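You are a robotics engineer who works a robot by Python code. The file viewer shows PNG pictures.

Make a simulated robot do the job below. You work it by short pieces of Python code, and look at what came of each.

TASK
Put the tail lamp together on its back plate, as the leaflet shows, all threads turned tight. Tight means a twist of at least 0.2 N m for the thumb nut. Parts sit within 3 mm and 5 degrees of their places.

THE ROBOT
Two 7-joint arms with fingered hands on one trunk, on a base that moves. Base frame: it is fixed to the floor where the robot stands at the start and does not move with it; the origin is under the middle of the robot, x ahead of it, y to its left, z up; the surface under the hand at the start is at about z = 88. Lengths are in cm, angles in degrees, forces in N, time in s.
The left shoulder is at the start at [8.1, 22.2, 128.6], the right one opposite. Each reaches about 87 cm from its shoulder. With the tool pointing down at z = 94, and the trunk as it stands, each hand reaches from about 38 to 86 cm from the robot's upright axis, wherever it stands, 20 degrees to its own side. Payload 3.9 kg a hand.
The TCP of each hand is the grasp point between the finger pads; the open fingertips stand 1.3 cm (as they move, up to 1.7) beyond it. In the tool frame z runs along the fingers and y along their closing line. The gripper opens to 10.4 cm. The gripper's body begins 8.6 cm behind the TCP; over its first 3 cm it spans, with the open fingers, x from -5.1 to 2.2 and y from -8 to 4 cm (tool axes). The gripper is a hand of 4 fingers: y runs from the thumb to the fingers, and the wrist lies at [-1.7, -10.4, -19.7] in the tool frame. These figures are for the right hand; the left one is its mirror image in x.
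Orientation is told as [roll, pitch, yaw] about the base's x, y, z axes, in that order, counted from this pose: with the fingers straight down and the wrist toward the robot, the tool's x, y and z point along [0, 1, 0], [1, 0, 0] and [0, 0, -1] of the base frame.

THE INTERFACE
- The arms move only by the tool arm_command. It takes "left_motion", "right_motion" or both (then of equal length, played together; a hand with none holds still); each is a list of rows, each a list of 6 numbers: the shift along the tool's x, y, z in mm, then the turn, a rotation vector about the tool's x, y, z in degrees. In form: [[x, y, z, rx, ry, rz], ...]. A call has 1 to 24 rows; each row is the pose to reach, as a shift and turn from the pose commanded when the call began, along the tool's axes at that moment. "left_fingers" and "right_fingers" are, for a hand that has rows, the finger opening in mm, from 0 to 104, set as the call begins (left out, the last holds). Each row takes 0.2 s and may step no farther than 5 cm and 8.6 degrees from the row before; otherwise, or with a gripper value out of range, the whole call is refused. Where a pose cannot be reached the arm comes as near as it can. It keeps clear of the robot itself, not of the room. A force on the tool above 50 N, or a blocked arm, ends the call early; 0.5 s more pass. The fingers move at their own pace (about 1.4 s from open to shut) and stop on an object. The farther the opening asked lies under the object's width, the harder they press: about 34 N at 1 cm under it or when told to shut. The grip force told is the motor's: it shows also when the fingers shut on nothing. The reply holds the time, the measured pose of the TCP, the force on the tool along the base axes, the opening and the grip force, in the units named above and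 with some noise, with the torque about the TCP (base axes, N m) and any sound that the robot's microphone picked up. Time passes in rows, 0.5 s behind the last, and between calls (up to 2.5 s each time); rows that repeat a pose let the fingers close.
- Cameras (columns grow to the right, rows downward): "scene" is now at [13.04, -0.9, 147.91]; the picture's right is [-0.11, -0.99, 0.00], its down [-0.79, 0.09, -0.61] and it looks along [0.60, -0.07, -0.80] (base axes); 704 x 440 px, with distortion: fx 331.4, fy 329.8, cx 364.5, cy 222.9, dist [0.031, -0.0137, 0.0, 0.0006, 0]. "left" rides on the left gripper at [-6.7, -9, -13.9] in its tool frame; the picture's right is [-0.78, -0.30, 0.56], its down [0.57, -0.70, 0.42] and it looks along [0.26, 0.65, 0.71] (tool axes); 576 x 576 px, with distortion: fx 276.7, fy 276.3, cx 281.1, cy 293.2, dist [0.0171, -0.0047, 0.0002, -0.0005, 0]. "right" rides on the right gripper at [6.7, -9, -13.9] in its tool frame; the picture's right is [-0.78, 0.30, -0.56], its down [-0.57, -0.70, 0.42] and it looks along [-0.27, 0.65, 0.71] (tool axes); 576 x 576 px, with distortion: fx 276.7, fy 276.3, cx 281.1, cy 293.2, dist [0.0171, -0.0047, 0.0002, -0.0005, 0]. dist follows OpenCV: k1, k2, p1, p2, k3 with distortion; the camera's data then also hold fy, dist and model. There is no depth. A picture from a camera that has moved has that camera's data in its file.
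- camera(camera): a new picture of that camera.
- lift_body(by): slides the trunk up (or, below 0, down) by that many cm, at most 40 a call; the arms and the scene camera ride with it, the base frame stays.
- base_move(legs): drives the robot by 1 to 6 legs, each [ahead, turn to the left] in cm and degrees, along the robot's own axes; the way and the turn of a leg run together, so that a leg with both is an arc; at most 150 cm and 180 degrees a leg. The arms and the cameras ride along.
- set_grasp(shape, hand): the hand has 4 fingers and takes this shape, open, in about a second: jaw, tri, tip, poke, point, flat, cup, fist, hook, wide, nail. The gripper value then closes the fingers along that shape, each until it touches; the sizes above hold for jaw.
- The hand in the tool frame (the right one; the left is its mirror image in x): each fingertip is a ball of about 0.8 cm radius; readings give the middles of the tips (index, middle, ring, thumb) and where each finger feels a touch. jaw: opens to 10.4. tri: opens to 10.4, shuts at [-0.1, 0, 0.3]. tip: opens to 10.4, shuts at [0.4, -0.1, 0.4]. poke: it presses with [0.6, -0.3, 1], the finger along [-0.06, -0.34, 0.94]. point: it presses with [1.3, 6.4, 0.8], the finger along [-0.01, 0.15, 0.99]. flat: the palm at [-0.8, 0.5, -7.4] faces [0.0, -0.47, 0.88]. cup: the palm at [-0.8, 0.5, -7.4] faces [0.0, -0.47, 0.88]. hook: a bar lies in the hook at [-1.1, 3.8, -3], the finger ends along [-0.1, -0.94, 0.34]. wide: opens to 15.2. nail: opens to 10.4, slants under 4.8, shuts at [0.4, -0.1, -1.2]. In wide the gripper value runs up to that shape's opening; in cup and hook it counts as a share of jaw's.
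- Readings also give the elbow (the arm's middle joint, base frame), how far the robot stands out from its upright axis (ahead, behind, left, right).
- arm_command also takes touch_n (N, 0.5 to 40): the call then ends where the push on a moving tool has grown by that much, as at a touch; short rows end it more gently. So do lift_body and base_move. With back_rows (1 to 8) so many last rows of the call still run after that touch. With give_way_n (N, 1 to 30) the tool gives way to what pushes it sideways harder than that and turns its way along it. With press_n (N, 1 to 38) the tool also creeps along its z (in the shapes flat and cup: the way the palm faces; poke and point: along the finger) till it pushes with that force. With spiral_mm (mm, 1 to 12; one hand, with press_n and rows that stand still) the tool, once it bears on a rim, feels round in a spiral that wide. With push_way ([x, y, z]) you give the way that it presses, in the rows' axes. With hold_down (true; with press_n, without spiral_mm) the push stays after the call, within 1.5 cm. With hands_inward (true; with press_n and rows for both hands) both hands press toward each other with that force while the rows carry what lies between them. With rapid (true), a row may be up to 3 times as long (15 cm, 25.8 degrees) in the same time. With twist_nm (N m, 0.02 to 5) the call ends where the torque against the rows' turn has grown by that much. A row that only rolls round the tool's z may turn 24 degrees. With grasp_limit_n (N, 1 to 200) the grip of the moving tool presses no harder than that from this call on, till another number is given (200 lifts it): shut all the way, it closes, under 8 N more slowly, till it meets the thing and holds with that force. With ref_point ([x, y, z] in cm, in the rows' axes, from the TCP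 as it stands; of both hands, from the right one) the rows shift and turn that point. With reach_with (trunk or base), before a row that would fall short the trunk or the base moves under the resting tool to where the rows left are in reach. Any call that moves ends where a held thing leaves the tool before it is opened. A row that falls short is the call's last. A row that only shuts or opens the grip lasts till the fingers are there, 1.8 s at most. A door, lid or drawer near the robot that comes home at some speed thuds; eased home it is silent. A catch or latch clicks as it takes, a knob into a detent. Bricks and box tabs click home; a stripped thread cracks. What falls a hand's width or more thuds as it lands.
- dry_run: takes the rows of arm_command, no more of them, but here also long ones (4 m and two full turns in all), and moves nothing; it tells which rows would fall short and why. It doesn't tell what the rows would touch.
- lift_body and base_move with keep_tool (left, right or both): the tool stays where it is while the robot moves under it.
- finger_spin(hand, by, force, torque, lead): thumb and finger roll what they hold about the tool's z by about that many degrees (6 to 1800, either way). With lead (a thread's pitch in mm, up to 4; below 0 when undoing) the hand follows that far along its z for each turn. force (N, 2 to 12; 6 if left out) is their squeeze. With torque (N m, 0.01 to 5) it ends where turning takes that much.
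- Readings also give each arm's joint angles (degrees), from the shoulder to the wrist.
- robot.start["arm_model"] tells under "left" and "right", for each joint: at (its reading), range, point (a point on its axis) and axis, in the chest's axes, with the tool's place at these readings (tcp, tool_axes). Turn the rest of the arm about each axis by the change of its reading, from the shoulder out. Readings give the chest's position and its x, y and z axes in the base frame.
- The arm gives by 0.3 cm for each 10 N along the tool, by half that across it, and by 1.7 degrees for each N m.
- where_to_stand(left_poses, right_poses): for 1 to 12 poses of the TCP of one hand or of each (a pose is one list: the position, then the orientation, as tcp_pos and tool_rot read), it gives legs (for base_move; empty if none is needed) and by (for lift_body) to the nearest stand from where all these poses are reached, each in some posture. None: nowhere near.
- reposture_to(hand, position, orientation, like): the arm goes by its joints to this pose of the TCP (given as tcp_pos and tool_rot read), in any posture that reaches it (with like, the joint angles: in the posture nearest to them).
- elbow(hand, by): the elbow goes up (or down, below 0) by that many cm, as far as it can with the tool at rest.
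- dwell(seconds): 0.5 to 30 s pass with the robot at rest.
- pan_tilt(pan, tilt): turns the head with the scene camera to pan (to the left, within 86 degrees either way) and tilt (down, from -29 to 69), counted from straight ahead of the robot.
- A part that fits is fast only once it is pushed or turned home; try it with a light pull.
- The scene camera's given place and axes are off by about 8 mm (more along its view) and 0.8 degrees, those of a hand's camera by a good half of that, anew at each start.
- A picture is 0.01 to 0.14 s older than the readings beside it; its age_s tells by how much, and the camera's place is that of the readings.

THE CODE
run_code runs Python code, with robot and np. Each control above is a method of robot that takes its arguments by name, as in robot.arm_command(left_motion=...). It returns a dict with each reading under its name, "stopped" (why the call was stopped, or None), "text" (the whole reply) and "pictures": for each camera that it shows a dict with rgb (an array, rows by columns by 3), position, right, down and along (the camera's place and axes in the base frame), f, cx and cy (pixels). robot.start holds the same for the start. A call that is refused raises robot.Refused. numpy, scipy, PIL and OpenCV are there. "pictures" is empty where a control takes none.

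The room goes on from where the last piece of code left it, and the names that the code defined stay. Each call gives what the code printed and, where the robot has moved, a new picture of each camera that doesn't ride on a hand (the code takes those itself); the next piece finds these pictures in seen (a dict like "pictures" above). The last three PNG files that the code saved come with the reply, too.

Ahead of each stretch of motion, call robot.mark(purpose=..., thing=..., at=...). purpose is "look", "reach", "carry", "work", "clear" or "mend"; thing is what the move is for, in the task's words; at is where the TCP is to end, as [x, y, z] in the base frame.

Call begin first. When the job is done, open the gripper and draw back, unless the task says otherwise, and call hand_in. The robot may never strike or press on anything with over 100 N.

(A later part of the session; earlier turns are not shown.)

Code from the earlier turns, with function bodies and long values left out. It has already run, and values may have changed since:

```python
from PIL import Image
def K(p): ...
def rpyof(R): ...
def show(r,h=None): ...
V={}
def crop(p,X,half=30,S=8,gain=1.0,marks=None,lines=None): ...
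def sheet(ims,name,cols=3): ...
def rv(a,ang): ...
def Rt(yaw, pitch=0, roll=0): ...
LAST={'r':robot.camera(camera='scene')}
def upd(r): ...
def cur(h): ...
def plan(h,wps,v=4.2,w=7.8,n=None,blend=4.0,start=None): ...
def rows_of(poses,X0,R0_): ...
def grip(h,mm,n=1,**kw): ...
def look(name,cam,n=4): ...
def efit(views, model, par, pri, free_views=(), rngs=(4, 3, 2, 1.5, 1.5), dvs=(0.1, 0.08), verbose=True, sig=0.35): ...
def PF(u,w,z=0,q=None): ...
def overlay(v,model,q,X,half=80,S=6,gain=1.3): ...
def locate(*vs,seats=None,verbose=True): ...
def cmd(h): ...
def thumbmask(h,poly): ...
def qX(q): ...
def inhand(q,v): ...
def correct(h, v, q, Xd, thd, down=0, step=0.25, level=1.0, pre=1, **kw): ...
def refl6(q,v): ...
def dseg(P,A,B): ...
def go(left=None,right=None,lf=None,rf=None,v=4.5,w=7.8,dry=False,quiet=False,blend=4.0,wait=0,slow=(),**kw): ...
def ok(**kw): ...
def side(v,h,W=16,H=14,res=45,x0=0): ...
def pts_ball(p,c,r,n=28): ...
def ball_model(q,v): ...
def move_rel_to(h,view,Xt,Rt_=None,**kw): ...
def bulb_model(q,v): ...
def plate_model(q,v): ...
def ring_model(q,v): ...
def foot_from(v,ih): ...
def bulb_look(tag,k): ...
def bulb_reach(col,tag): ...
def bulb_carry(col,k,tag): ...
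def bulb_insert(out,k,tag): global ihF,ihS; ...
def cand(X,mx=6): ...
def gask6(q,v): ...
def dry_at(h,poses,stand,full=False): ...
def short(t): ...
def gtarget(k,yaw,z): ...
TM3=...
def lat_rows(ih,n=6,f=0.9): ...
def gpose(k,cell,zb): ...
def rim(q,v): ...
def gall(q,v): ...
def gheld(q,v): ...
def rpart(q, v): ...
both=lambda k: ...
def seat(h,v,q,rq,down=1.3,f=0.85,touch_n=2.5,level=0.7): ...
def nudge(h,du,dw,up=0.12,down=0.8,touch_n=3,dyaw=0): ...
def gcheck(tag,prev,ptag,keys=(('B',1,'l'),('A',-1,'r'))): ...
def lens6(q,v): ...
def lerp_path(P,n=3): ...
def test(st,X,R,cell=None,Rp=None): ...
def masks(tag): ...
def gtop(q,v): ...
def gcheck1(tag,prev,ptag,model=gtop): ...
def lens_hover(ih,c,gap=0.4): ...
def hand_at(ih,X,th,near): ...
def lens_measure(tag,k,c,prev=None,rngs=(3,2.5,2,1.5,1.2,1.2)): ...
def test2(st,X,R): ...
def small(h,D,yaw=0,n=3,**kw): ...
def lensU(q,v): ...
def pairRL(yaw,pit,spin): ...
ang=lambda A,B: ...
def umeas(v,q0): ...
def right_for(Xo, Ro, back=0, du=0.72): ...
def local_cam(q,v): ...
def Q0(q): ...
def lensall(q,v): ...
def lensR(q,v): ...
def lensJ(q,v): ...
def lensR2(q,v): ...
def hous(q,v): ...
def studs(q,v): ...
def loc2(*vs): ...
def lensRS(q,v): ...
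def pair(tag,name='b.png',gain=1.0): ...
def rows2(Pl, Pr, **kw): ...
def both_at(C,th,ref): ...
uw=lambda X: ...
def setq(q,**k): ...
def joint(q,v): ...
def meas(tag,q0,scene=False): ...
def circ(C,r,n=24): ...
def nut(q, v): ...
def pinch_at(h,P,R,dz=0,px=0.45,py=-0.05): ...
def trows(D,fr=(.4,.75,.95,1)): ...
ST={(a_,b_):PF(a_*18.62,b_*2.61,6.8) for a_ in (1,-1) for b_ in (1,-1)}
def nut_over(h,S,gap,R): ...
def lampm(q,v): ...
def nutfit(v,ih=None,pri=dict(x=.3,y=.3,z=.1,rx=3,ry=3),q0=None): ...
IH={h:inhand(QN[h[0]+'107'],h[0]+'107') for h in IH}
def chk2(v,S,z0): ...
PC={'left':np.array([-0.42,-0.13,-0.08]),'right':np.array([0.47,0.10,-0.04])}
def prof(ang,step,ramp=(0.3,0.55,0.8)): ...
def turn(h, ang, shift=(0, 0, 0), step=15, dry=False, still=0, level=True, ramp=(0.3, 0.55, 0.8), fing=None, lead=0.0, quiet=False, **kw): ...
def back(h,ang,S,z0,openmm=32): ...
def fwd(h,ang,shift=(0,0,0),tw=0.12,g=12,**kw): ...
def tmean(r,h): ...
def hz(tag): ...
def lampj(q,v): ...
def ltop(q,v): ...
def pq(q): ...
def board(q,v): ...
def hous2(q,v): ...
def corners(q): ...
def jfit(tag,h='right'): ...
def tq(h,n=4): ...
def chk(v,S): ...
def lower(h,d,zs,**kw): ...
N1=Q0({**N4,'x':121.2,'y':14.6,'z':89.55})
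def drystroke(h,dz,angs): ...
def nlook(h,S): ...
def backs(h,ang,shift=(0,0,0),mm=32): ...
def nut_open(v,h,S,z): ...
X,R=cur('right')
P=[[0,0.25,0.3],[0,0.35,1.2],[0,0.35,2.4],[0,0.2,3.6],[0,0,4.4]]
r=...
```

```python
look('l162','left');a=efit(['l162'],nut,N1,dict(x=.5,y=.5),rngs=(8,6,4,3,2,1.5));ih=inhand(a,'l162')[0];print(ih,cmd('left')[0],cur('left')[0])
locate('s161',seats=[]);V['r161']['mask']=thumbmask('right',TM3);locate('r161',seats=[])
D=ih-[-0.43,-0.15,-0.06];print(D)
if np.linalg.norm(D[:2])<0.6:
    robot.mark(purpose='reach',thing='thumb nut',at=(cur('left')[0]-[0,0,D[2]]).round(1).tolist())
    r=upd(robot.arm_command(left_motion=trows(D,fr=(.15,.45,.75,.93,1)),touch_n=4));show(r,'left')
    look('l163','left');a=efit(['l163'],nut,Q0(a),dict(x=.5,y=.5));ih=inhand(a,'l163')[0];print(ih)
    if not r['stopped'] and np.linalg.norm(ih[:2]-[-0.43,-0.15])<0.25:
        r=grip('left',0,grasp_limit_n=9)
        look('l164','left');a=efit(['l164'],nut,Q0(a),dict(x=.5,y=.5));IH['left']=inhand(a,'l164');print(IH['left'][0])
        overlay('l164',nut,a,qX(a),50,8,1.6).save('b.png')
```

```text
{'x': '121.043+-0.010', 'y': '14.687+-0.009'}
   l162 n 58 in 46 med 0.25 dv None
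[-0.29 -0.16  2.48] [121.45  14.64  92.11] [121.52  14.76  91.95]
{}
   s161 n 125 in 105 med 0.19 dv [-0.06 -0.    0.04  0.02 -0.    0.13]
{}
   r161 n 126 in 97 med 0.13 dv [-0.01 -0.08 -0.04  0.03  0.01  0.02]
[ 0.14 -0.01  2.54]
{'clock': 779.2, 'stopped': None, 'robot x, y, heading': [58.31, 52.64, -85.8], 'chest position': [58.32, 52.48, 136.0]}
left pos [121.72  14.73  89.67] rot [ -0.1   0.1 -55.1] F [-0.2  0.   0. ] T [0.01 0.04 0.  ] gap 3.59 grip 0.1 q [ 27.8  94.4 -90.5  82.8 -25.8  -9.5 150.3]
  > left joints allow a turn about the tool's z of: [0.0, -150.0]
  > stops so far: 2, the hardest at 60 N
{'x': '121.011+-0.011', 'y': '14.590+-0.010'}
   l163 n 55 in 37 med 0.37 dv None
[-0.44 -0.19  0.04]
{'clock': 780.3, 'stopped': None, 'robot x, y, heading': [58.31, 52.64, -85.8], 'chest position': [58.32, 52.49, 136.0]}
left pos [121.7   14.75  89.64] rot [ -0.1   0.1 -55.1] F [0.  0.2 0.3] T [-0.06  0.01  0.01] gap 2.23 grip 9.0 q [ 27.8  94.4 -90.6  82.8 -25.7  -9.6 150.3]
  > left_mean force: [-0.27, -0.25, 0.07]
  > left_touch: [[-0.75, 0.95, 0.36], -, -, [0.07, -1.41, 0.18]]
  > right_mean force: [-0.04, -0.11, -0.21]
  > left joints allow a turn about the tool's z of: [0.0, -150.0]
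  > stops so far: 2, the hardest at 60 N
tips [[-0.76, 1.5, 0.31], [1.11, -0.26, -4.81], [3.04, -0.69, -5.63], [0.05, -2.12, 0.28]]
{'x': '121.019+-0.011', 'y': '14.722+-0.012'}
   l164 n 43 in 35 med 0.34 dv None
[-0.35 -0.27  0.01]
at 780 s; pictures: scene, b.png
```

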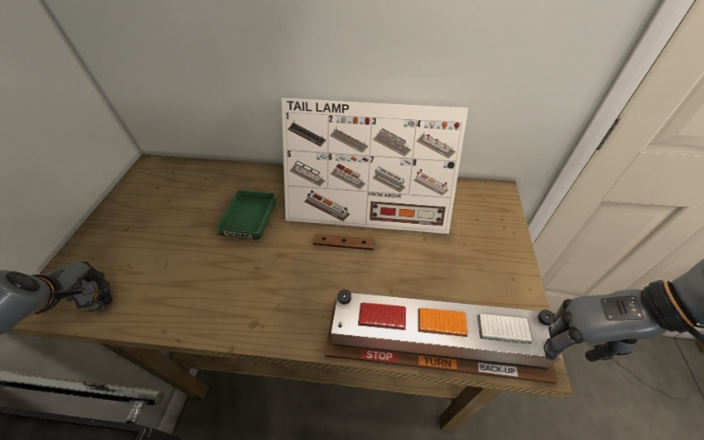

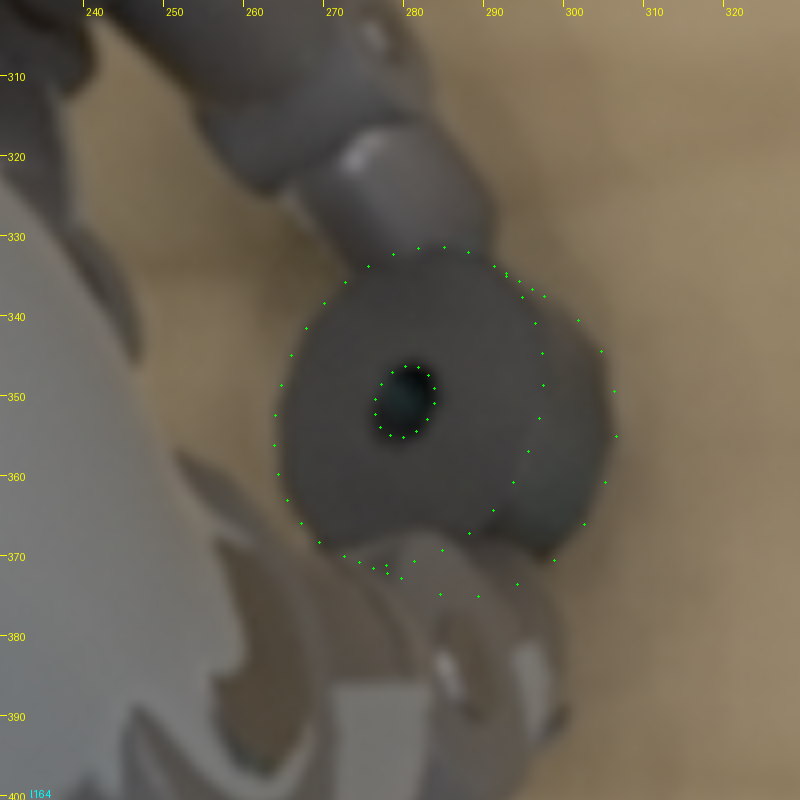

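```python
XL,RL=cmd('left')
def drychain(h,wps,angs):
    X0,R0=cmd(h);P=plan(h,wps,9,15,start=(X0,R0));Xe,Re=P[-1];ax=Xe+Re@PC[h];a0=0
    for a in angs:
        n=int(np.ceil(abs(a-a0)/50))
        for x in np.linspace(a0,a,n+1)[1:]:
            R=Re@rv([0,0,1],np.radians(x));P.append((ax-R@PC[h]-[0,0,2.8],R))
        a0=a
    rows=rows_of(P,X0,R0);A=np.array(rows);A[:,5]=np.degrees(np.unwrap(np.radians(A[:,5])))
    d=robot.dry_run(**{h+'_motion':A.round(3).tolist()});print(len(rows),d['text'].split('\n')[0][:500])
for yl in (-65,-80):
    Rl=Rt(yl);TL=nut_over('left',ST[1,1],2.0,Rl)
    Lw=[(XL+[0,0,4],RL,3),(np.array([92,12,101.5]),Rt((yl-55)/2),9),(TL+[1.0,0,1.3],Rl,1.5),(TL,Rl)]
    print(yl);drychain('left',Lw,[230,0])
```

```text
-65
19 every row is in reach
-80
19 every row is in reach
at 780 s; pictures: scene
```

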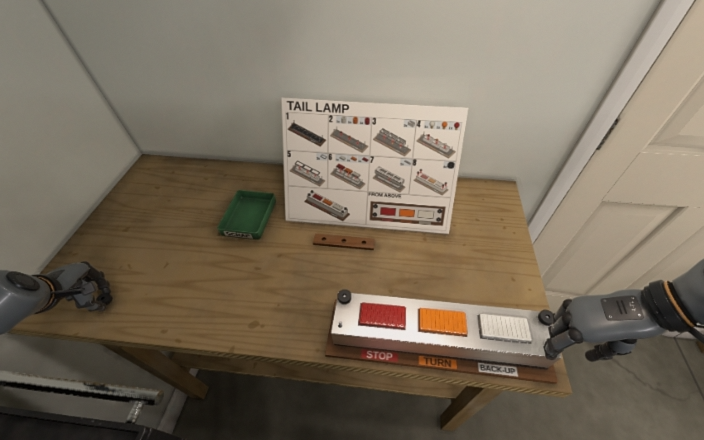

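```python
Rl=Rt(-72);TL=nut_over('left',ST[1,1],2.0,Rl)
Lw=[(XL+[0,0,4],RL,3),(np.array([92,12,101.5]),Rt(-64),9),(TL+[1.0,0,1.3],Rl,1.5),(TL,Rl)]
if ok(left=Lw,v=4.2):
    robot.mark(purpose='carry',thing='thumb nut',at=(TL-[0,0,2.9]).round(1).tolist())
    r=go(left=Lw,v=4.2);print(r['left_fingertips'])
    look('l165','left');chk('l165',ST[1,1]).save('b.png')
    Image.fromarray((255*(np.clip(V['l165']['rgb'],0,255)/255)**(1/1.2)).astype(np.uint8)).resize((900,900)).save('a.png')
```

```text
16 rows: every row is in reach
left fingertips at the last pose, as now bent (base frame): [[69.3, 12.6, 100.0], [70.6, 14.9, 105.2], [72.3, 15.9, 106.0], [69.1, 16.3, 100.1]]
{'clock': 784.2, 'stopped': None, 'robot x, y, heading': [58.31, 52.65, -85.8], 'chest position': [58.3, 52.42, 135.82]}
left pos [ 69.55  14.42 100.42] rot [  0.3   0.2 -72. ] F [0.4 0.8 0. ] T [-0.01 -0.02  0.  ] gap 1.97 grip 9.7 q [ 38.5  53.  -84.3 138.    6.4 -96.8 107.7]
  > left_touch: [[-0.74, 1.03, 0.43], -, -, [-0.12, -1.41, 0.24]]
  > left joints allow a turn about the tool's z of: [90.0, -20.0]
  > stops so far: 2, the hardest at 60 N
16 rows; off by {'left': array([-0.07,  0.12,  0.04])} elbows [101.98, 31.8, 121.95] [8.52, 38.06, 138.11]
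[[-0.76, 1.5, 0.31], [1.13, -0.21, -5.76], [2.94, -0.5, -6.37], [0.02, -2.09, 0.3]]
{}
   l165 n 43 in 38 med 0.19 dv [ 0.02  0.02 -0.07 -0.01  0.02  0.01]
{'x': '69.144+-0.053', 'y': '14.527+-0.040', 'z': '100.364+-0.082', 'rx': '-0.446+-1.327', 'ry': '-0.198+-0.902'}
   l165 n 42 in 34 med 0.30 dv [ 0.02  0.02 -0.07 -0.01  0.02  0.01]
l165 bottom-stud [-0.06  0.07  2.  ] top-stud [-0.06  0.08  3.6 ] in hand [-0.42 -0.27  0.04] tool [ 69.62  14.4  100.41]
at 784 s; pictures: scene, b.png, a.png
```

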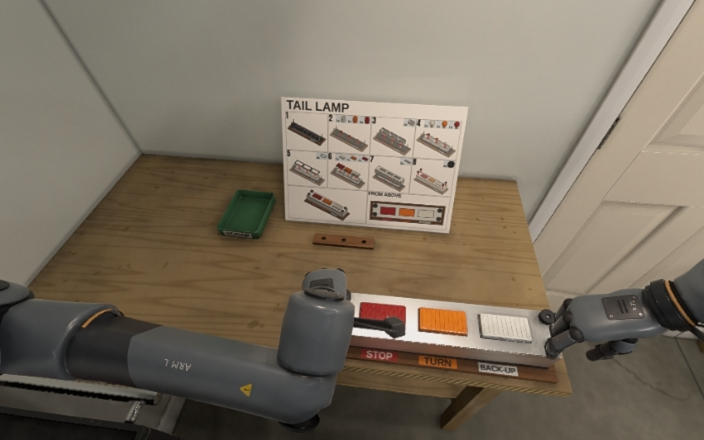

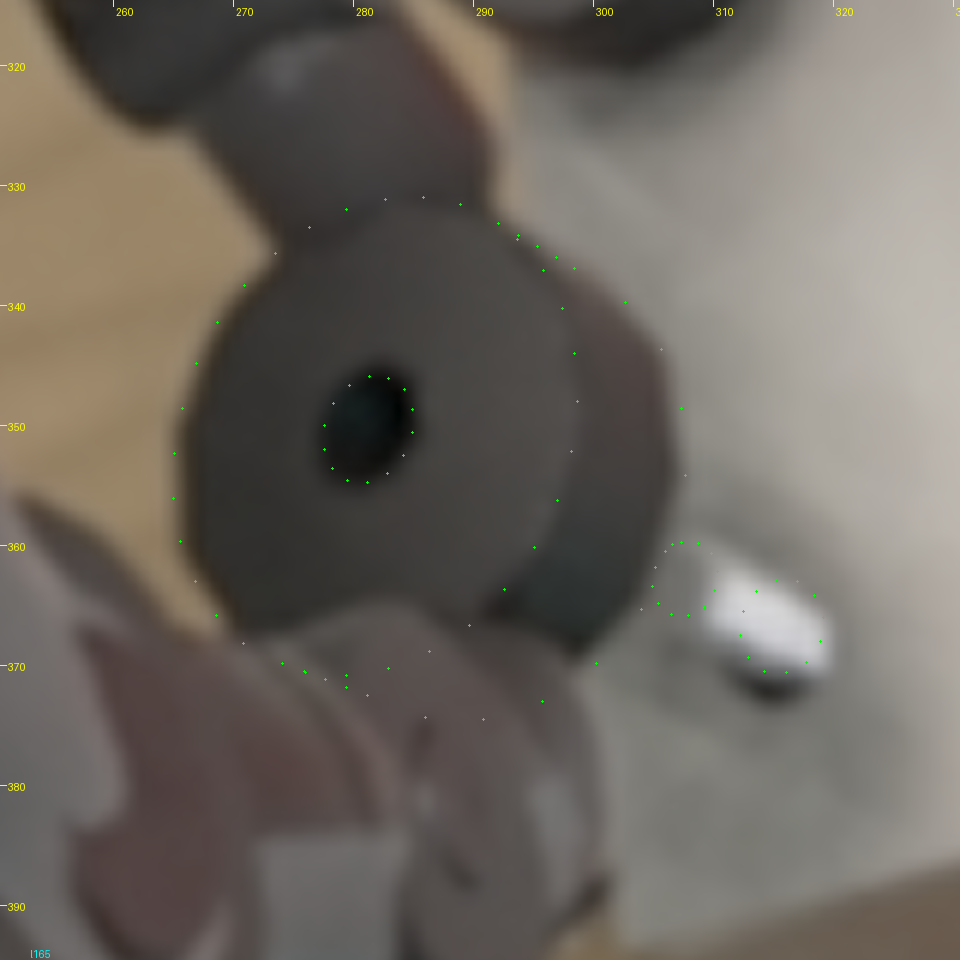

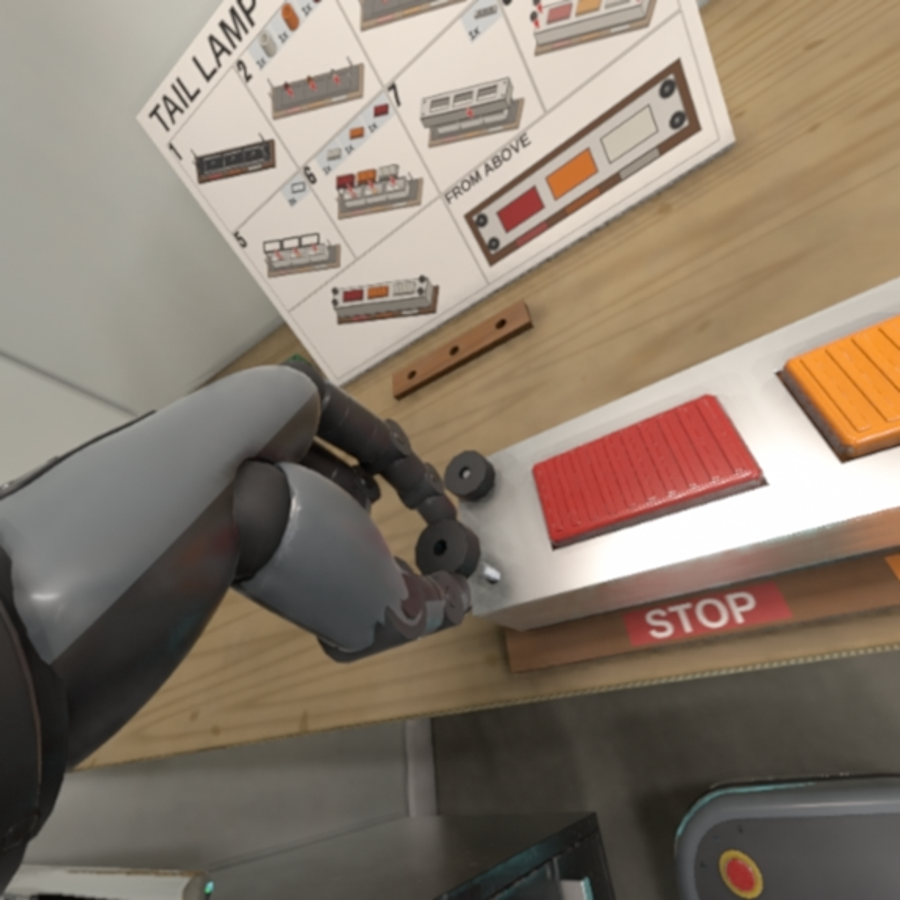

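```python
r=lower('left',[0.05,-0.01],[0.3,0.8,1.3,1.65,1.85,2.0,2.15,2.3,2.5,2.7,2.85,3.0,3.1,3.2,3.3],touch_n=3.5)
look('l166','left');chk('l166',ST[1,1]).save('b.png')
```

```text
{'clock': 787.5, 'stopped': "stopped in row 14 (left hand): the force on the tool changed by as much as was asked; the commanded pose now lies on the row's line, as far along as the tool got", 'robot x, y, heading': [58.31, 52.64, -85.8], 'chest position': [58.44, 52.61, 136.01]}
left pos [69.7  14.36 97.5 ] rot [  0.1   0.1 -72. ] F [ 0.3 -1.2  2.8] T [-0.03  0.02  0.  ] gap 1.91 grip 8.7 q [ 37.   52.  -86.9 133.4   3.2 -93.  108.9]
  > left_touch: [[-0.71, 1.03, 0.42], -, -, [-0.13, -1.42, 0.35]]
  > left joints allow a turn about the tool's z of: [110.0, -30.0]
  > stops so far: 2, the hardest at 60 N
  > stopped in row 14 (left hand): the force on the tool changed by as much as was asked; the commanded pose now lies on the row's line, as far along as the tool got
{}
   l166 n 43 in 39 med 0.19 dv [-0.01  0.02  0.04 -0.01 -0.02  0.01]
{'x': '69.248+-0.053', 'y': '14.489+-0.041', 'z': '97.527+-0.085', 'rx': '-0.863+-1.290', 'ry': '0.224+-0.846'}
   l166 n 40 in 31 med 0.28 dv [-0.01  0.02  0.04 -0.01 -0.02  0.01]
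l166 bottom-stud [ 0.04  0.02 -0.84] top-stud [0.04 0.04 0.76] in hand [-0.37 -0.3   0.03] tool [69.69 14.32 97.56]
at 787 s; pictures: scene, b.png
```

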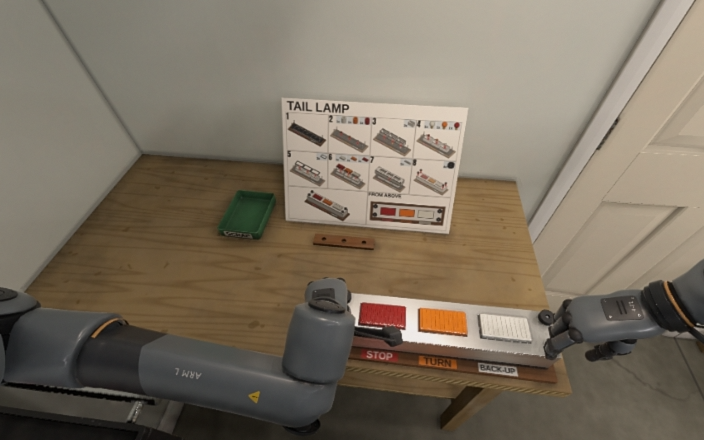

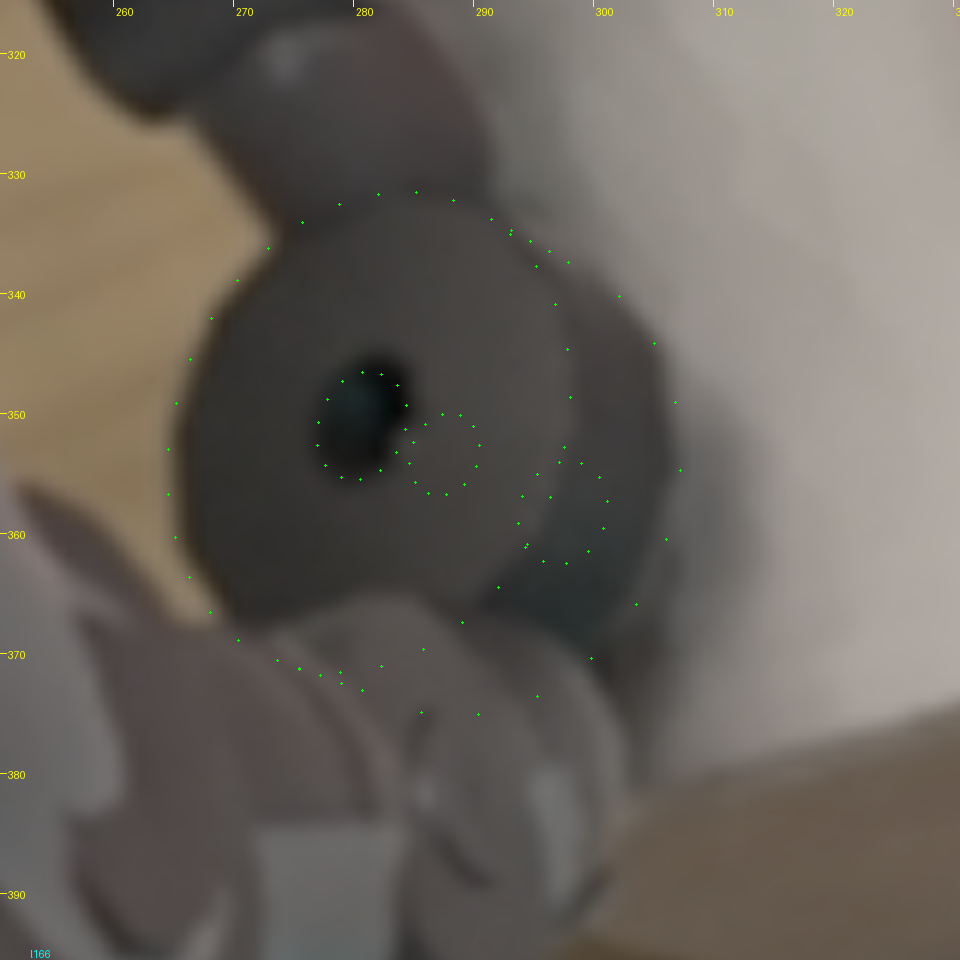

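```python
PC['left']=np.array([-0.40,-0.22,-0.05]);NV=[167]
ANG=250 if turn('left',250,dry=True) else 230
robot.mark(purpose='work',thing='thumb nut',at=(cur('left')[0]-[0,0,0.45]).round(1).tolist())
r=turn('left',ANG,press_n=3.5,twist_nm=0.2,grasp_limit_n=13);print(cmd('left')[0])
if not r['stopped'] and turn('left',-ANG,dry=True):
    dz=cmd('left')[0][2]-97.38
    r=backs('left',ANG,(0,0,dz));v,n=nlook('left',ST[1,1]);crop(V[v],[290,320],70,7,1.5).save('a.png')
```

```text
20 every row is in reach
left fingertips at the last pose, as now bent (base frame): [[70.8, 15.1, 97.1], [68.3, 15.6, 103.2], [66.9, 16.9, 103.9], [67.6, 13.6, 97.2]]
{'clock': 790.0, 'stopped': None, 'robot x, y, heading': [58.31, 52.65, -85.8], 'chest position': [58.71, 52.53, 136.03]}
left pos [68.91 13.83 97.3 ] rot [  0.3  -0.2 164.9] F [-2.6  0.2  2.5] T [0.04 0.04 0.04] gap 2.05 grip 13.1 q [ 105.1   47.6 -147.7  114.6   23.4   21.5   33.9]
  > left_touch: [[-0.7, 1.05, 0.41], -, -, [-0.23, -1.32, 0.29]]
  > left hand out of reach, approached as far as the arm can: row 10 (row 10: joint 3 at its end (1 is at the shoulder); short by 0.1 cm and 14.0 degrees)
  > left joints allow a turn about the tool's z of: [160.0, -180.0]
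  > stops so far: 2, the hardest at 60 N
   tips [-0.82, 1.6, 0.39] [-0.1, -1.94, 0.29] axis [69.23 14.16 97.35]
[68.93 14.04 97.32]
20 left hand would fall short: row 14, 15, 16, 17, 18, 19, 20 (row 14: joint 6, 7 at its end (1 is at the shoulder); short by 0.1 cm and 4.0 degrees; another posture of the arm reaches the last pose; with reach_with the robot looks for a place from which the rows are in reach)
left fingertips at the last pose, as now bent (base frame): [[70.6, 15.6, 96.9], [68.0, 15.2, 103.0], [66.3, 16.1, 103.7], [6
at 790 s; pictures: scene
```

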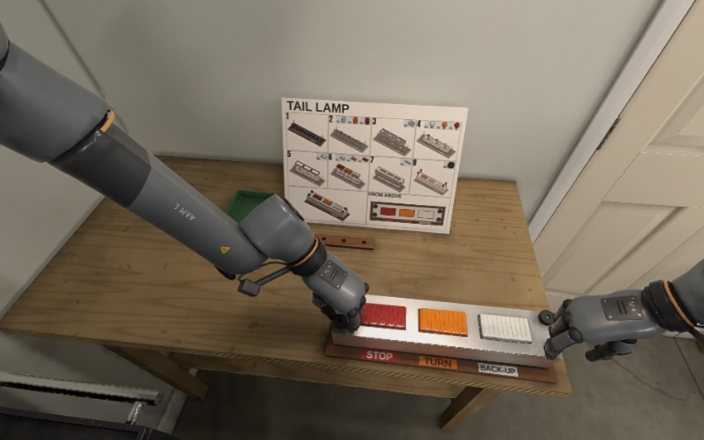

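```python
print(LAST['r']['left_elbow'],cmd('left')[0],rpyof(cmd('left')[1]))
for angs in ([60],[110],[150],[-100],[-125],[-150],[-125,110],[110,-125],[-125,110,-125,110],[-100,140,-100,140]): drystroke('left',0,angs)
```

```text
[93.53, 20.79, 146.66] [68.93 14.04 97.32] [ -0.02  -0.   165.16]
[60] 3 every row is in reach
[110] 4 every row is in reach
[150] 5 every row is in reach
[-100] 4 every row is in reach
[-125] 4 every row is in reach
[-150] 5 every row is in reach
[-125, 110] 10 every row is in reach
[110, -125] 10 every row is in reach
[-125, 110, -125, 110] 22 every row is in reach
[-100, 140, -100, 140] 22 every row is in reach
at 790 s; pictures: scene
```

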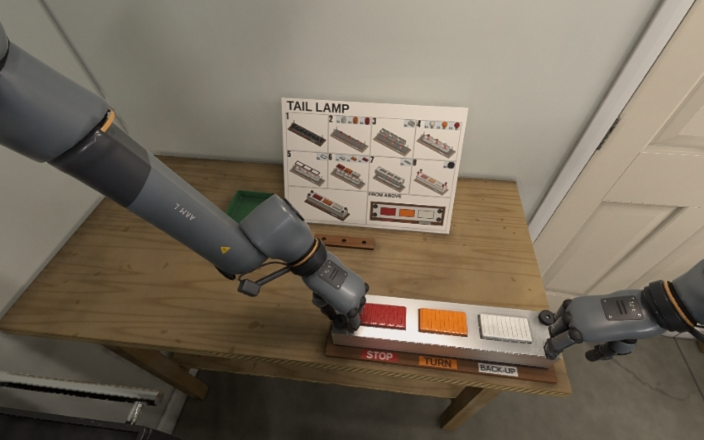

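```python
r=turn('left',110,lead=0.1,twist_nm=0.2);print(cmd('left')[0])
if not r['stopped'] and turn('left',-235,dry=True):
    r=backs('left',235,(0,0,0));v,n=nlook('left',ST[1,1]);crop(V[v],[290,320],70,7,1.5).save('a.png');print(r['text'][-300:]);print(cmd('left')[0])
```

```text
{'clock': 792.5, 'stopped': None, 'robot x, y, heading': [58.31, 52.65, -85.8], 'chest position': [58.27, 52.51, 136.45]}
left pos [68.81 14.8  97.41] rot [-0.1 -0.5 55.3] F [-2.8  0.6  4.1] T [ 0.07 -0.02 -0.01] gap 1.93 grip 12.7 q [  97.9   25.1 -126.8   84.6  -52.5   75.3   16. ]
  > left_touch: [[-0.66, 0.96, 0.38], -, -, [-0.29, -1.42, 0.36]]
  > left joints allow a turn about the tool's z of: [160.0, -280.0]
  > stops so far: 2, the hardest at 60 N
   tips [-0.83, 1.59, 0.36] [0.03, -2.02, 0.31] axis [69.01 14.39 97.46]
[69.04 14.78 97.3 ]
19 every row is in reach
left fingertips at the last pose, as now bent (base frame): [[69.4, 12.6, 96.9], [70.6, 14.9, 103.0], [72.3, 15.8, 103.7], [69.0, 16.2, 97.0]]
back None [69.71, 14.19, 97.14] [0.0, -0.3, -69.8] F [-0.6, -0.2, -0.1] None [69.2, 51.5, -114.9, 134.8, 15.7, -86.8, 134.4]
    l167 nut [69.28 14.33 97.32] in hand [-0.36 -0.24 -0.06]
down, up): [-81.8, 12.2]
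robot x, y, heading: [58.31, 52.64, -85.8]
stands out: [44.2, 24.4, 46.1, 57.5]
chest position: [58.35, 52.66, 136.37]
chest axes: [[0.0787, -0.9969, -0.0002], [0.9969, 0.0787, 0.0001], [-0.0001, -0.0002, 1.0]]
head pan, tilt: [5.9, 49.9]
stops so far: 2, the hardest at 60 N
[69.66 14.31 97.3 ]
at 798 s; pictures: scene, a.png
```

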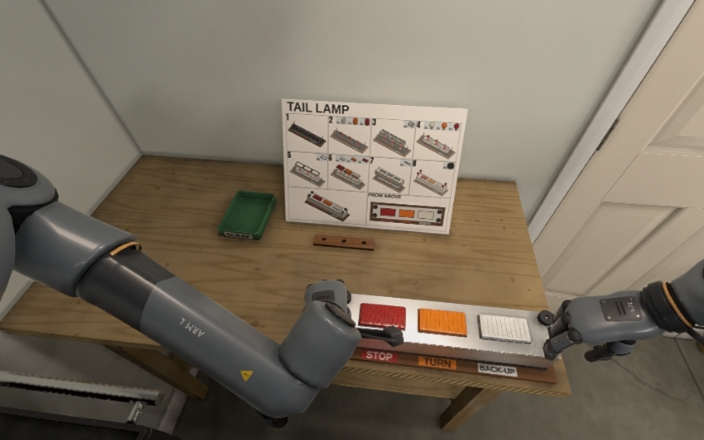

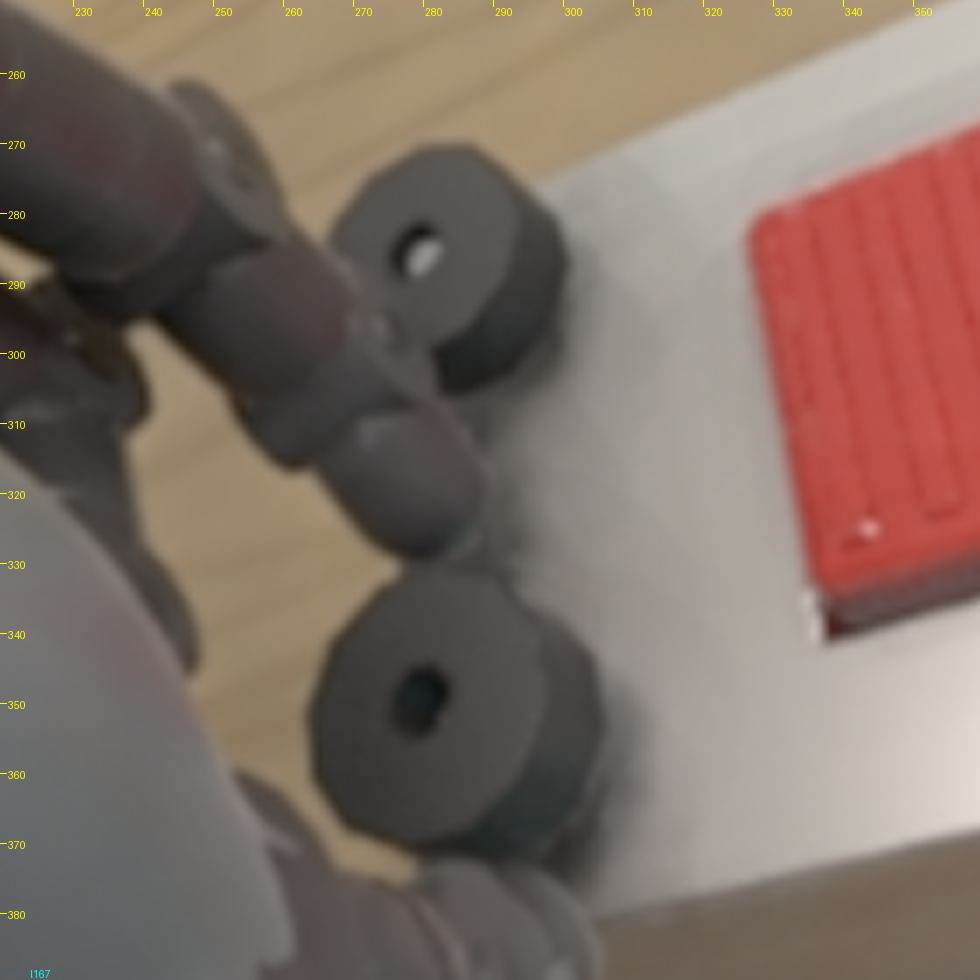

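```python
for k in range(6):
    if not turn('left',235,dry=True): break
    r=fwd('left',235,shift=(0,0,-0.06) if k==0 else (0,0,0),tw=0.2,g=14,touch_n=9)
    if r['stopped'] or r['left_ft_torque'][2]>0.16 or 'out of reach' in r['text']: print(r['text'][-400:]);break
    if not turn('left',-235,dry=True): break
    r=backs('left',235);v,n=nlook('left',ST[1,1])
    if r['stopped'] or 'out of reach' in r['text'] or np.linalg.norm(inhand(n,v)[0][:2]-[-0.4,-0.2])>0.25: break
crop(V[v],[290,320],70,7,1.5).save('a.png')
```

```text
19 every row is in reach
left fingertips at the last pose, as now bent (base frame): [[71.1, 16.2, 96.9], [68.0, 15.2, 101.9], [66.2, 15.9, 102.7], [67.7, 12.7, 97.0]]
   fwd: None [69.03, 14.7, 97.27] [0.1, -0.1, 55.3] gap 1.93 grip 6.1 F [-1.0, 1.0, -1.2] T [0.03, 0.04, 0.02] [-0.83, 1.53, 0.4] [0.03, -2.1, 0.31]
19 every row is in reach
left fingertips at the last pose, as now bent (base frame): [[69.4, 12.6, 96.9], [70.6, 14.9, 103.0], [72.4, 15.7, 103.7], [69.0, 16.3, 97.0]]
back None [69.64, 14.14, 97.34] [-0.1, -0.1, -70.2] F [0.3, -0.1, 0.1] None [66.3, 50.5, -114.4, 132.2, 13.7, -85.9, 133.8]
    l168 nut [69.17 14.4  97.39] in hand [-0.32 -0.28 -0.  ]
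19 every row is in reach
left fingertips at the last pose, as now bent (base frame): [[71.1, 16.2, 96.8], [67.9, 15.1, 101.9], [66.2, 15.9, 102.7], [67.6, 12.7, 97.0]]
   fwd: None [68.96, 14.71, 97.24] [-0.1, -0.1, 55.2] gap 2.0 grip 6.4 F [-0.3, -2.6, -0.3] T [-0.02, -0.02, -0.06] [-0.76, 1.6, 0.36] [0.03, -1.99, 0.32]
19 every row is in reach
left fingertips at the last pose, as now bent (base frame): [[69.5, 12.5, 96.8], [70.6, 14.9, 102.9], [72.3, 15.8, 103.7], [69.0, 16.2, 96.9]]
back None [69.63, 14.23, 97.25] [0.1, 0.2, -70.0] F [0.5, 0.6, -0.6] None [66.1, 49.9, -114.9, 131.3, 13.8, -85.4, 134.0]
    l169 nut [69.25 14.36 97.17] in hand [-0.37 -0.25 -0.  ]
19 every row is in reach
left fingertips at the last pose, as now bent (base frame): [[71.1, 16.2, 96.8], [67.9, 15.1, 101.8], [66.2, 15.9, 102.6], [67.6, 12.7, 96.9]]
   fwd: None [68.92, 14.75, 97.2] [0.0, 0.1, 55.2] gap 1.88 grip 13.8 F [-0.3, -1.7, -0.1] T [-0.01, -0.01, 0.02] [-0.8, 1.52, 0.4] [0.08, -1.92, 0.3]
19 every row is in reach
left fingertips at the last pose, as now bent (base frame): [[69.4, 12.6, 96.7], [70.6, 14.9, 102.8], [72.4, 15.7, 103.6], [69.1, 16.1, 96.8]]
back None [69.7, 14.3, 97.25] [0.0, 0.0, -70.0] F [-0.2, 0.0, 0.8] None [65.2, 51.0, -112.9, 132.9, 13.9, -86.9, 132.6]
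    l170 nut [69.   14.51 97.17] in hand [-0.36 -0.3  -0.06]
19 every row is in reach
left fingertips at the last pose, as now bent (base frame): [[71.1, 16.2, 96.7], [67.9, 15.1, 101.7], [66.2, 15.9, 102.5], [67.6, 12.7, 96.8]]
   fwd: None [69.0, 14.58, 96.95] [0.1, 0.1, 55.1] gap 2.16 grip 13.6 F [1.9, -1.3, 0.8] T [0.01, 0.02, 0.06] [-0.71, 1.6, 0.3] [0.15, -1.96, 0.33]
19 every row is in reach
left fingertips at the last pose, as now bent (base frame): [[69.5, 12.5, 96.8], [70.6, 14.9, 102.8], [72.4, 15.7, 103.6], [69.1, 16.1, 96.8]]
back None [69.72, 14.32, 97.04] [0.0, 0.1, -69.8] F [0.0, -0.6, 0.0] None [64.1, 50.6, -112.9, 131.6, 13.1, -86.5, 132.6]
    l171 nut [69.18 14.3  97.08] in hand [-0.37 -0.28 -0.02]
19 every row is in reach
left fingertips at the last pose, as now bent (base frame): [[71.1, 16.2, 96.7], [68.0, 15.2, 101.7], [66.2, 15.9, 102.5], [67.5, 12.8, 96.8]]
   fwd: None [69.02, 14.73, 96.96] [-0.1, 0.1, 55.3] gap 1.7 grip 13.8 F [1.3, 1.0, -0.2] T [0.0, -0.04, 0.06] [-0.86, 1.48, 0.55] [0.18, -2.0, 0.27]
19 every row is in reach
left fingertips at the last pose, as now bent (base frame): [[69.4, 12.6, 96.5], [70.6, 14.9, 102.7], [72.3, 15.8, 103.4], [69.1, 16.2, 96.7]]
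back None [69.53, 14.24, 97.11] [0.0, 0.0, -70.1] F [0.2, 0.0, 0.5] None [64.0, 50.5, -112.9, 131.5, 12.8, -86.3, 132.5]
    l172 nut [69.24 14.51 97.09] in hand [-0.31 -0.38 -0.02]
19 every row is in reach
left fingertips at the last pose, as now bent (base frame): [[71.1, 16.2, 96.6], [67.9, 15.1, 101.6], [66.2, 15.9, 102.4], [67.6, 12.7, 96.7]]
   fwd: stopped in row 15 (left hand): the torque grew by the amount asked; the commanded pose is now the measured one [68.85, 14.45, 96.98] [0.3, -0.2, 116.0] gap 2.21 grip 14.4 F [-0.2, 0.7, 0.5] T [0.01, 0.01, 0.15] [-0.82, 1.42, 0.27] [0.0, -1.82, 0.25]
p): [-83.1, 10.9]
robot x, y, heading: [58.31, 52.64, -85.8]
stands out: [56.1, 24.4, 39.2, 57.3]
chest position: [58.54, 52.44, 137.79]
chest axes: [[0.0789, -0.9969, -0.0001], [0.9969, 0.0789, -0.0008], [0.0008, 0.0, 1.0]]
head pan, tilt: [5.9, 49.9]
stops so far: 2, the hardest at 60 N
stopped in row 15 (left hand): the torque grew by the amount asked; the commanded pose is now the measured one
at 857 s; pictures: scene, a.png
```

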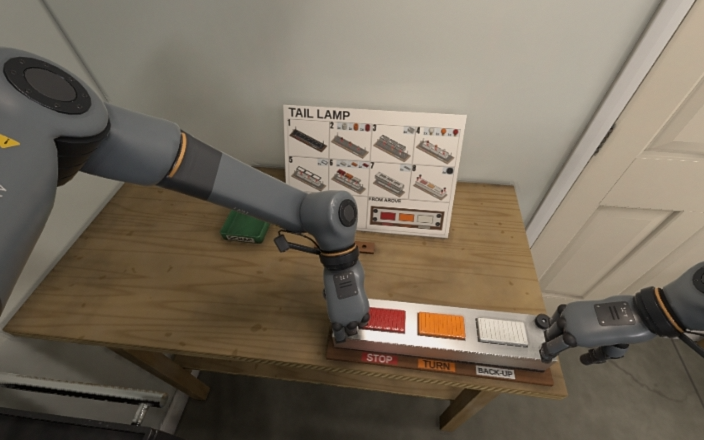

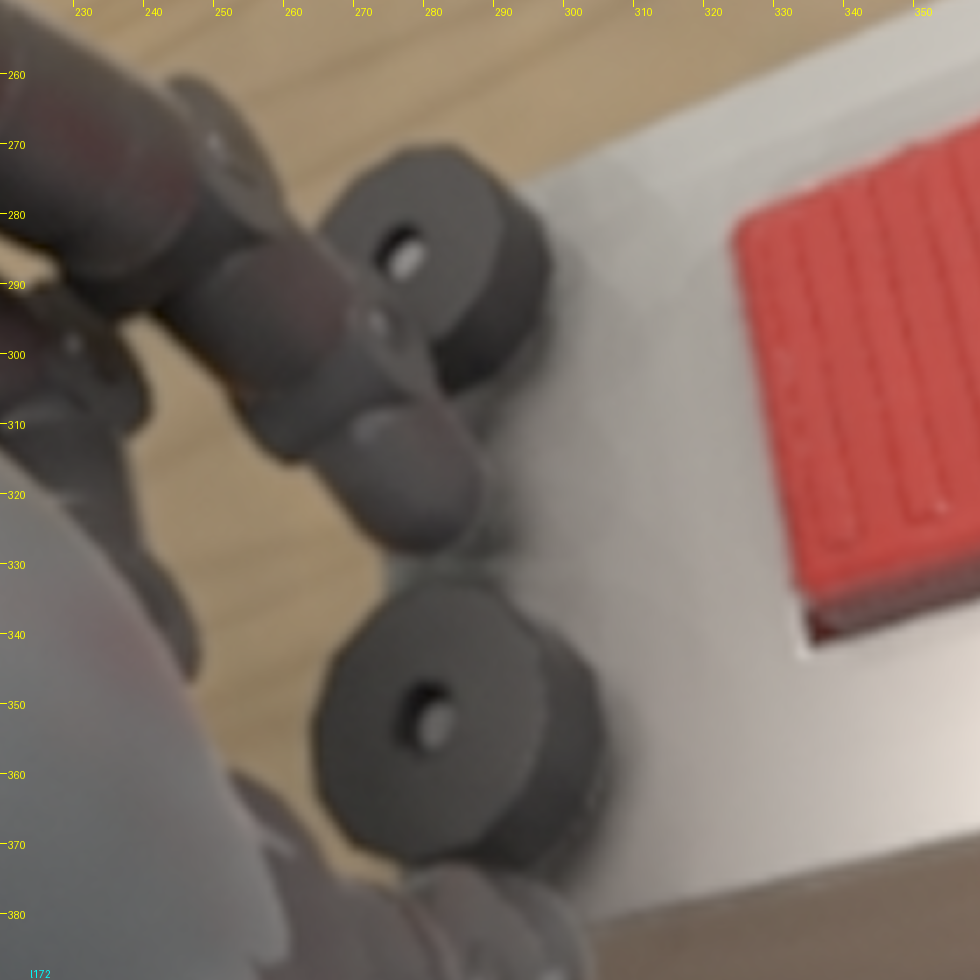

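```python
def seg(h,ang,tw,g=None,step=5):
    kw=dict(grasp_limit_n=g,fing=0) if g else {}
    r=turn(h,ang,step=step,ramp=(.6,),twist_nm=tw,touch_n=6,lead=0.1,quiet=True,**kw)
    print(r['stopped'],'| yaw',r[h+'_tool_rot'][2],'F',r[h+'_wrist_force'],'T',r[h+'_ft_torque'],'grip',r[h+'_gripper_force'],'tips',r[h+'_fingertips'],'touch',r.get(h+'_touch'),[l for l in r['text'].split('\n') if 'reach' in l or 'allow' in l]);return r
if turn('left',80,dry=True,step=5,ramp=(.6,)):
    r=seg('left',80,0.17,g=18)
look('l173','left');crop(V['l173'],[285,345],45,10,1.8).save('a.png')
```

```text
17 every row is in reach
left fingertips at the last pose, as now bent (base frame): [[70.8, 15.0, 96.6], [68.4, 15.6, 102.6], [67.1, 17.0, 103.3], [67.7, 13.8, 96.7]]
stopped in row 11 (left hand): the torque grew by the amount asked; the commanded pose is now the measured one | yaw 73.9 F [0.7, 0.4, -0.1] T [0.09, 0.02, 0.33] grip 17.9 tips [[-0.79, 1.43, 0.35], [1.08, -0.27, -5.68], [2.97, -0.37, -6.28], [0.12, -1.78, 0.22]] touch [[-0.77, 1.06, 0.45], None, None, [0.15, -1.42, 0.34]] ["left joints allow a turn about the tool's z of: [180.0, -270.0]"]
at 862 s; pictures: scene, a.png
```

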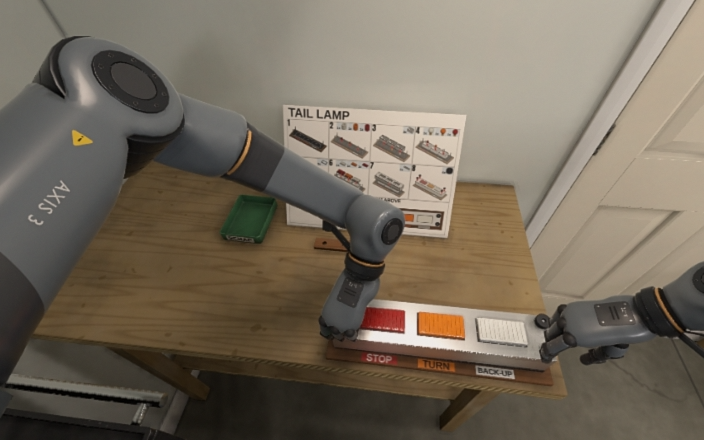

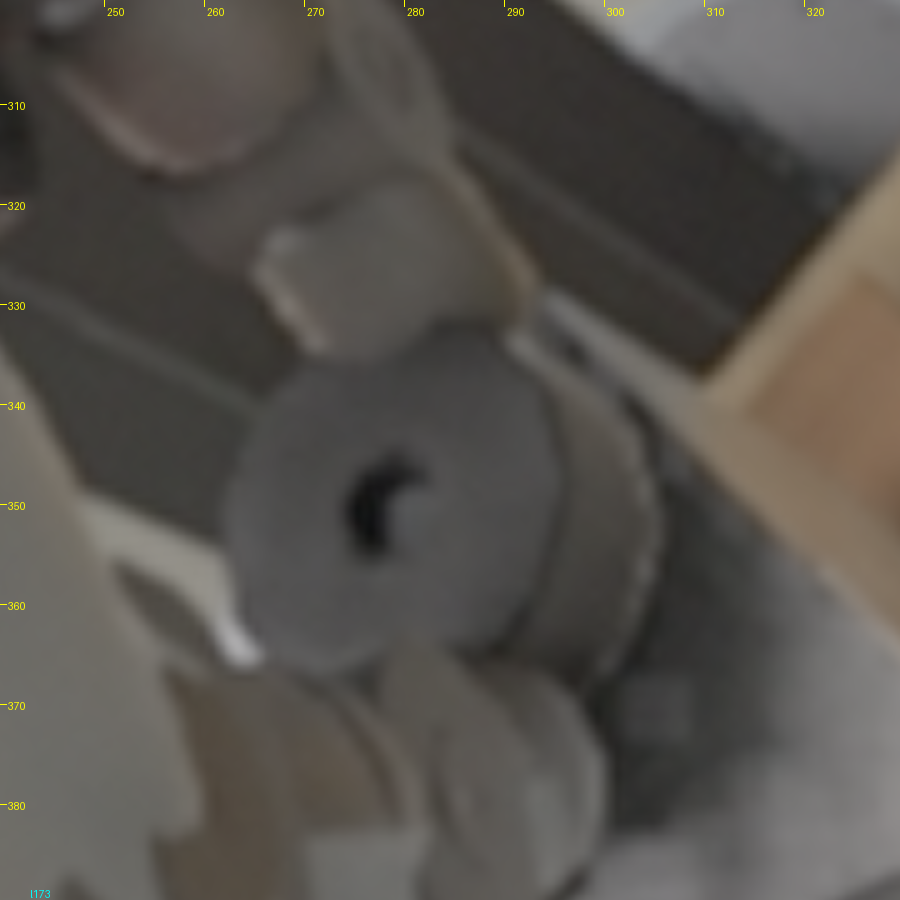

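```python
r=seg('left',8,0.16,g=21,step=1.2);tq('left',2)
look('l174','left');sheet([crop(V[v],[282,348],30,15,1.8) for v in ('l173','l174')],'a.png',2)
```

```text
None | yaw 66.3 F [0.5, 0.5, -0.1] T [0.03, -0.02, 0.34] grip 21.2 tips [[-0.79, 1.43, 0.35], [1.08, -0.27, -5.68], [2.97, -0.37, -6.28], [0.1, -1.76, 0.23]] touch [[-0.77, 1.09, 0.39], None, None, [0.17, -1.43, 0.28]] ["left joints allow a turn about the tool's z of: [170.0, -280.0]"]
Tz [0.35 0.36] mean 0.355 about the nut 0.351 F [ 0.1  1.2 -0.2]
at 865 s; pictures: scene, a.png
```

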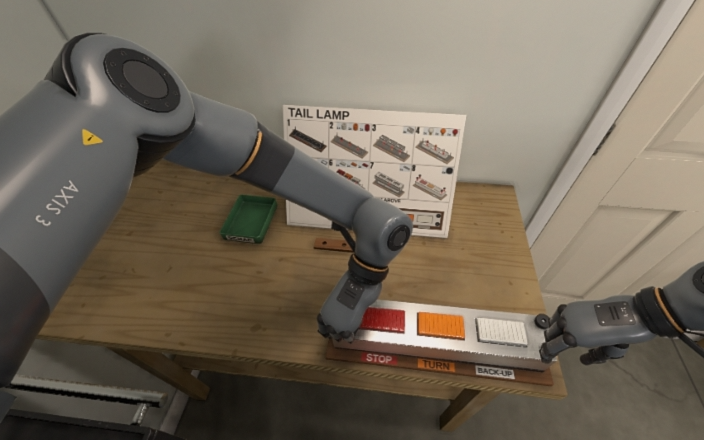

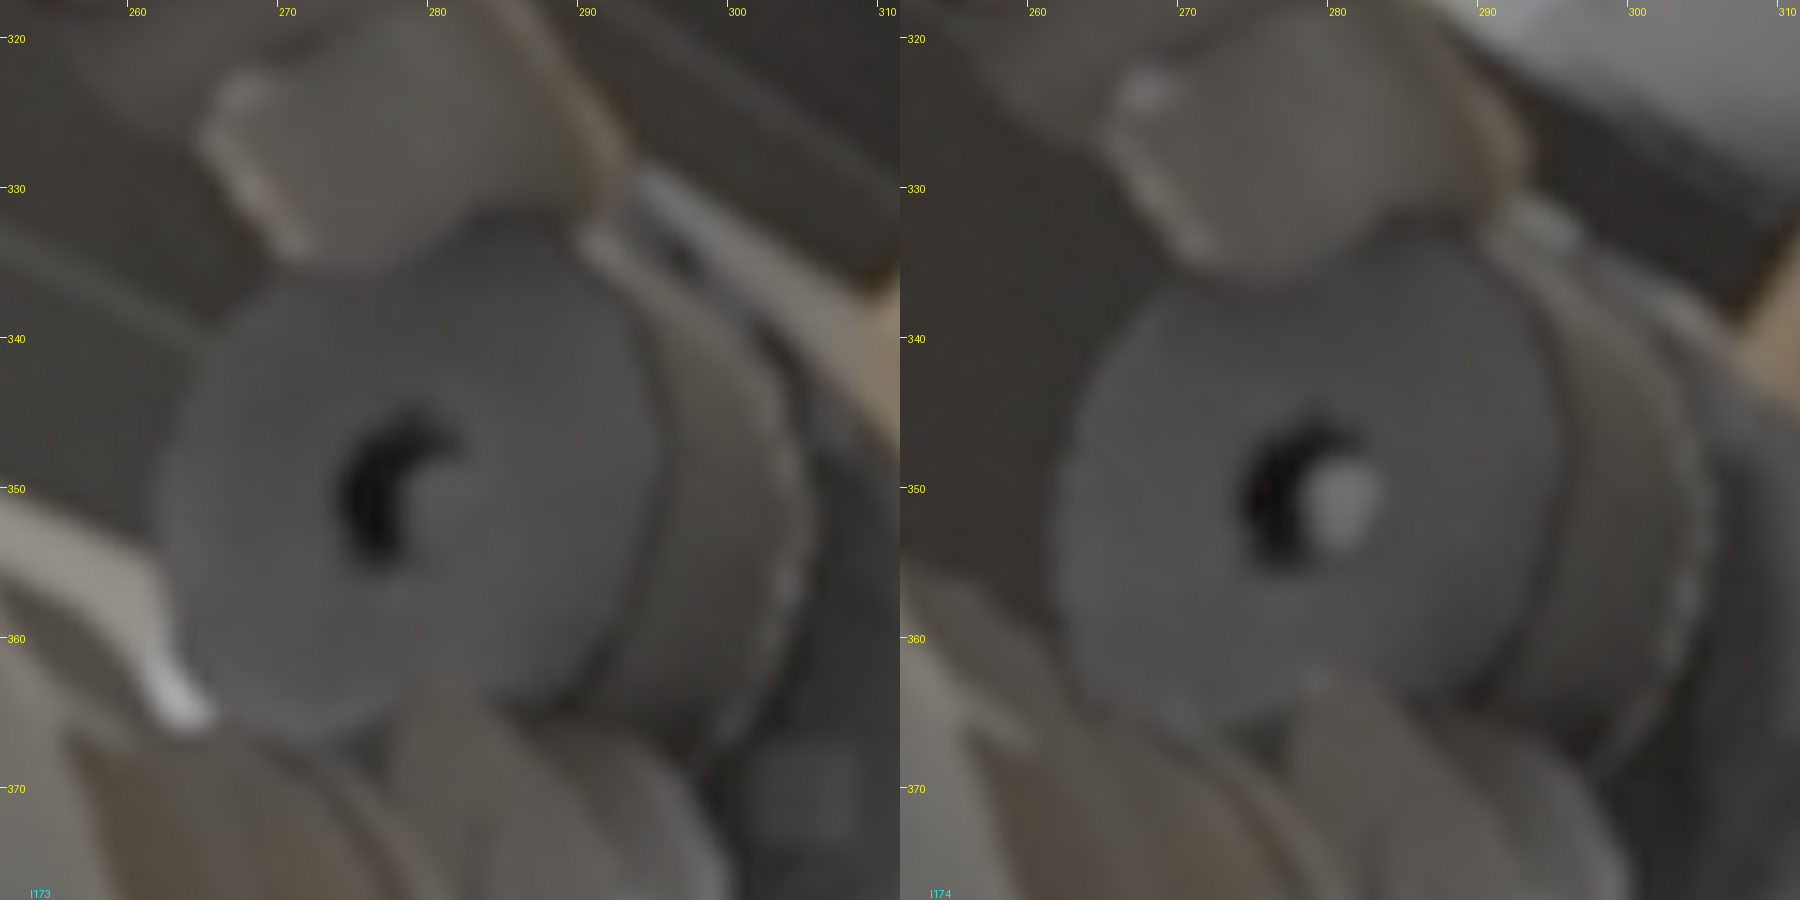

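```python
for k in range(2):
    r=seg('left',16,0.13,step=2.2);t=tq('left',1)
    ft=np.array(r['left_fingertips'])
    if r['stopped'] or t>0.44 or abs(ft[3,0])>0.35 or ft[0,1]<1.2 or np.linalg.norm(r['left_wrist_force'])>4: break
look('l175','left');sheet([crop(V[v],[282,348],30,15,1.8) for v in ('l174','l175')],'a.png',2)
```

```text
stopped in row 5 (left hand): the force on the tool changed by as much as was asked; the commanded pose now lies on the row's line, as far along as the tool got | yaw 60.5 F [3.5, -4.6, 0.8] T [0.01, -0.04, 0.11] grip 21.1 tips [[-0.81, 1.24, 0.27], [1.08, -0.27, -5.68], [2.97, -0.37, -6.28], [0.49, -1.69, 0.21]] touch [[-0.43, 0.88, 0.23], None, None, [0.39, -1.3, 0.21]] ["left joints allow a turn about the tool's z of: [160.0, -280.0]"]
Tz [0.1] mean 0.100 about the nut 0.098 F [ 3.1 -4.2 -0.2]
at 867 s; pictures: scene, a.png
```

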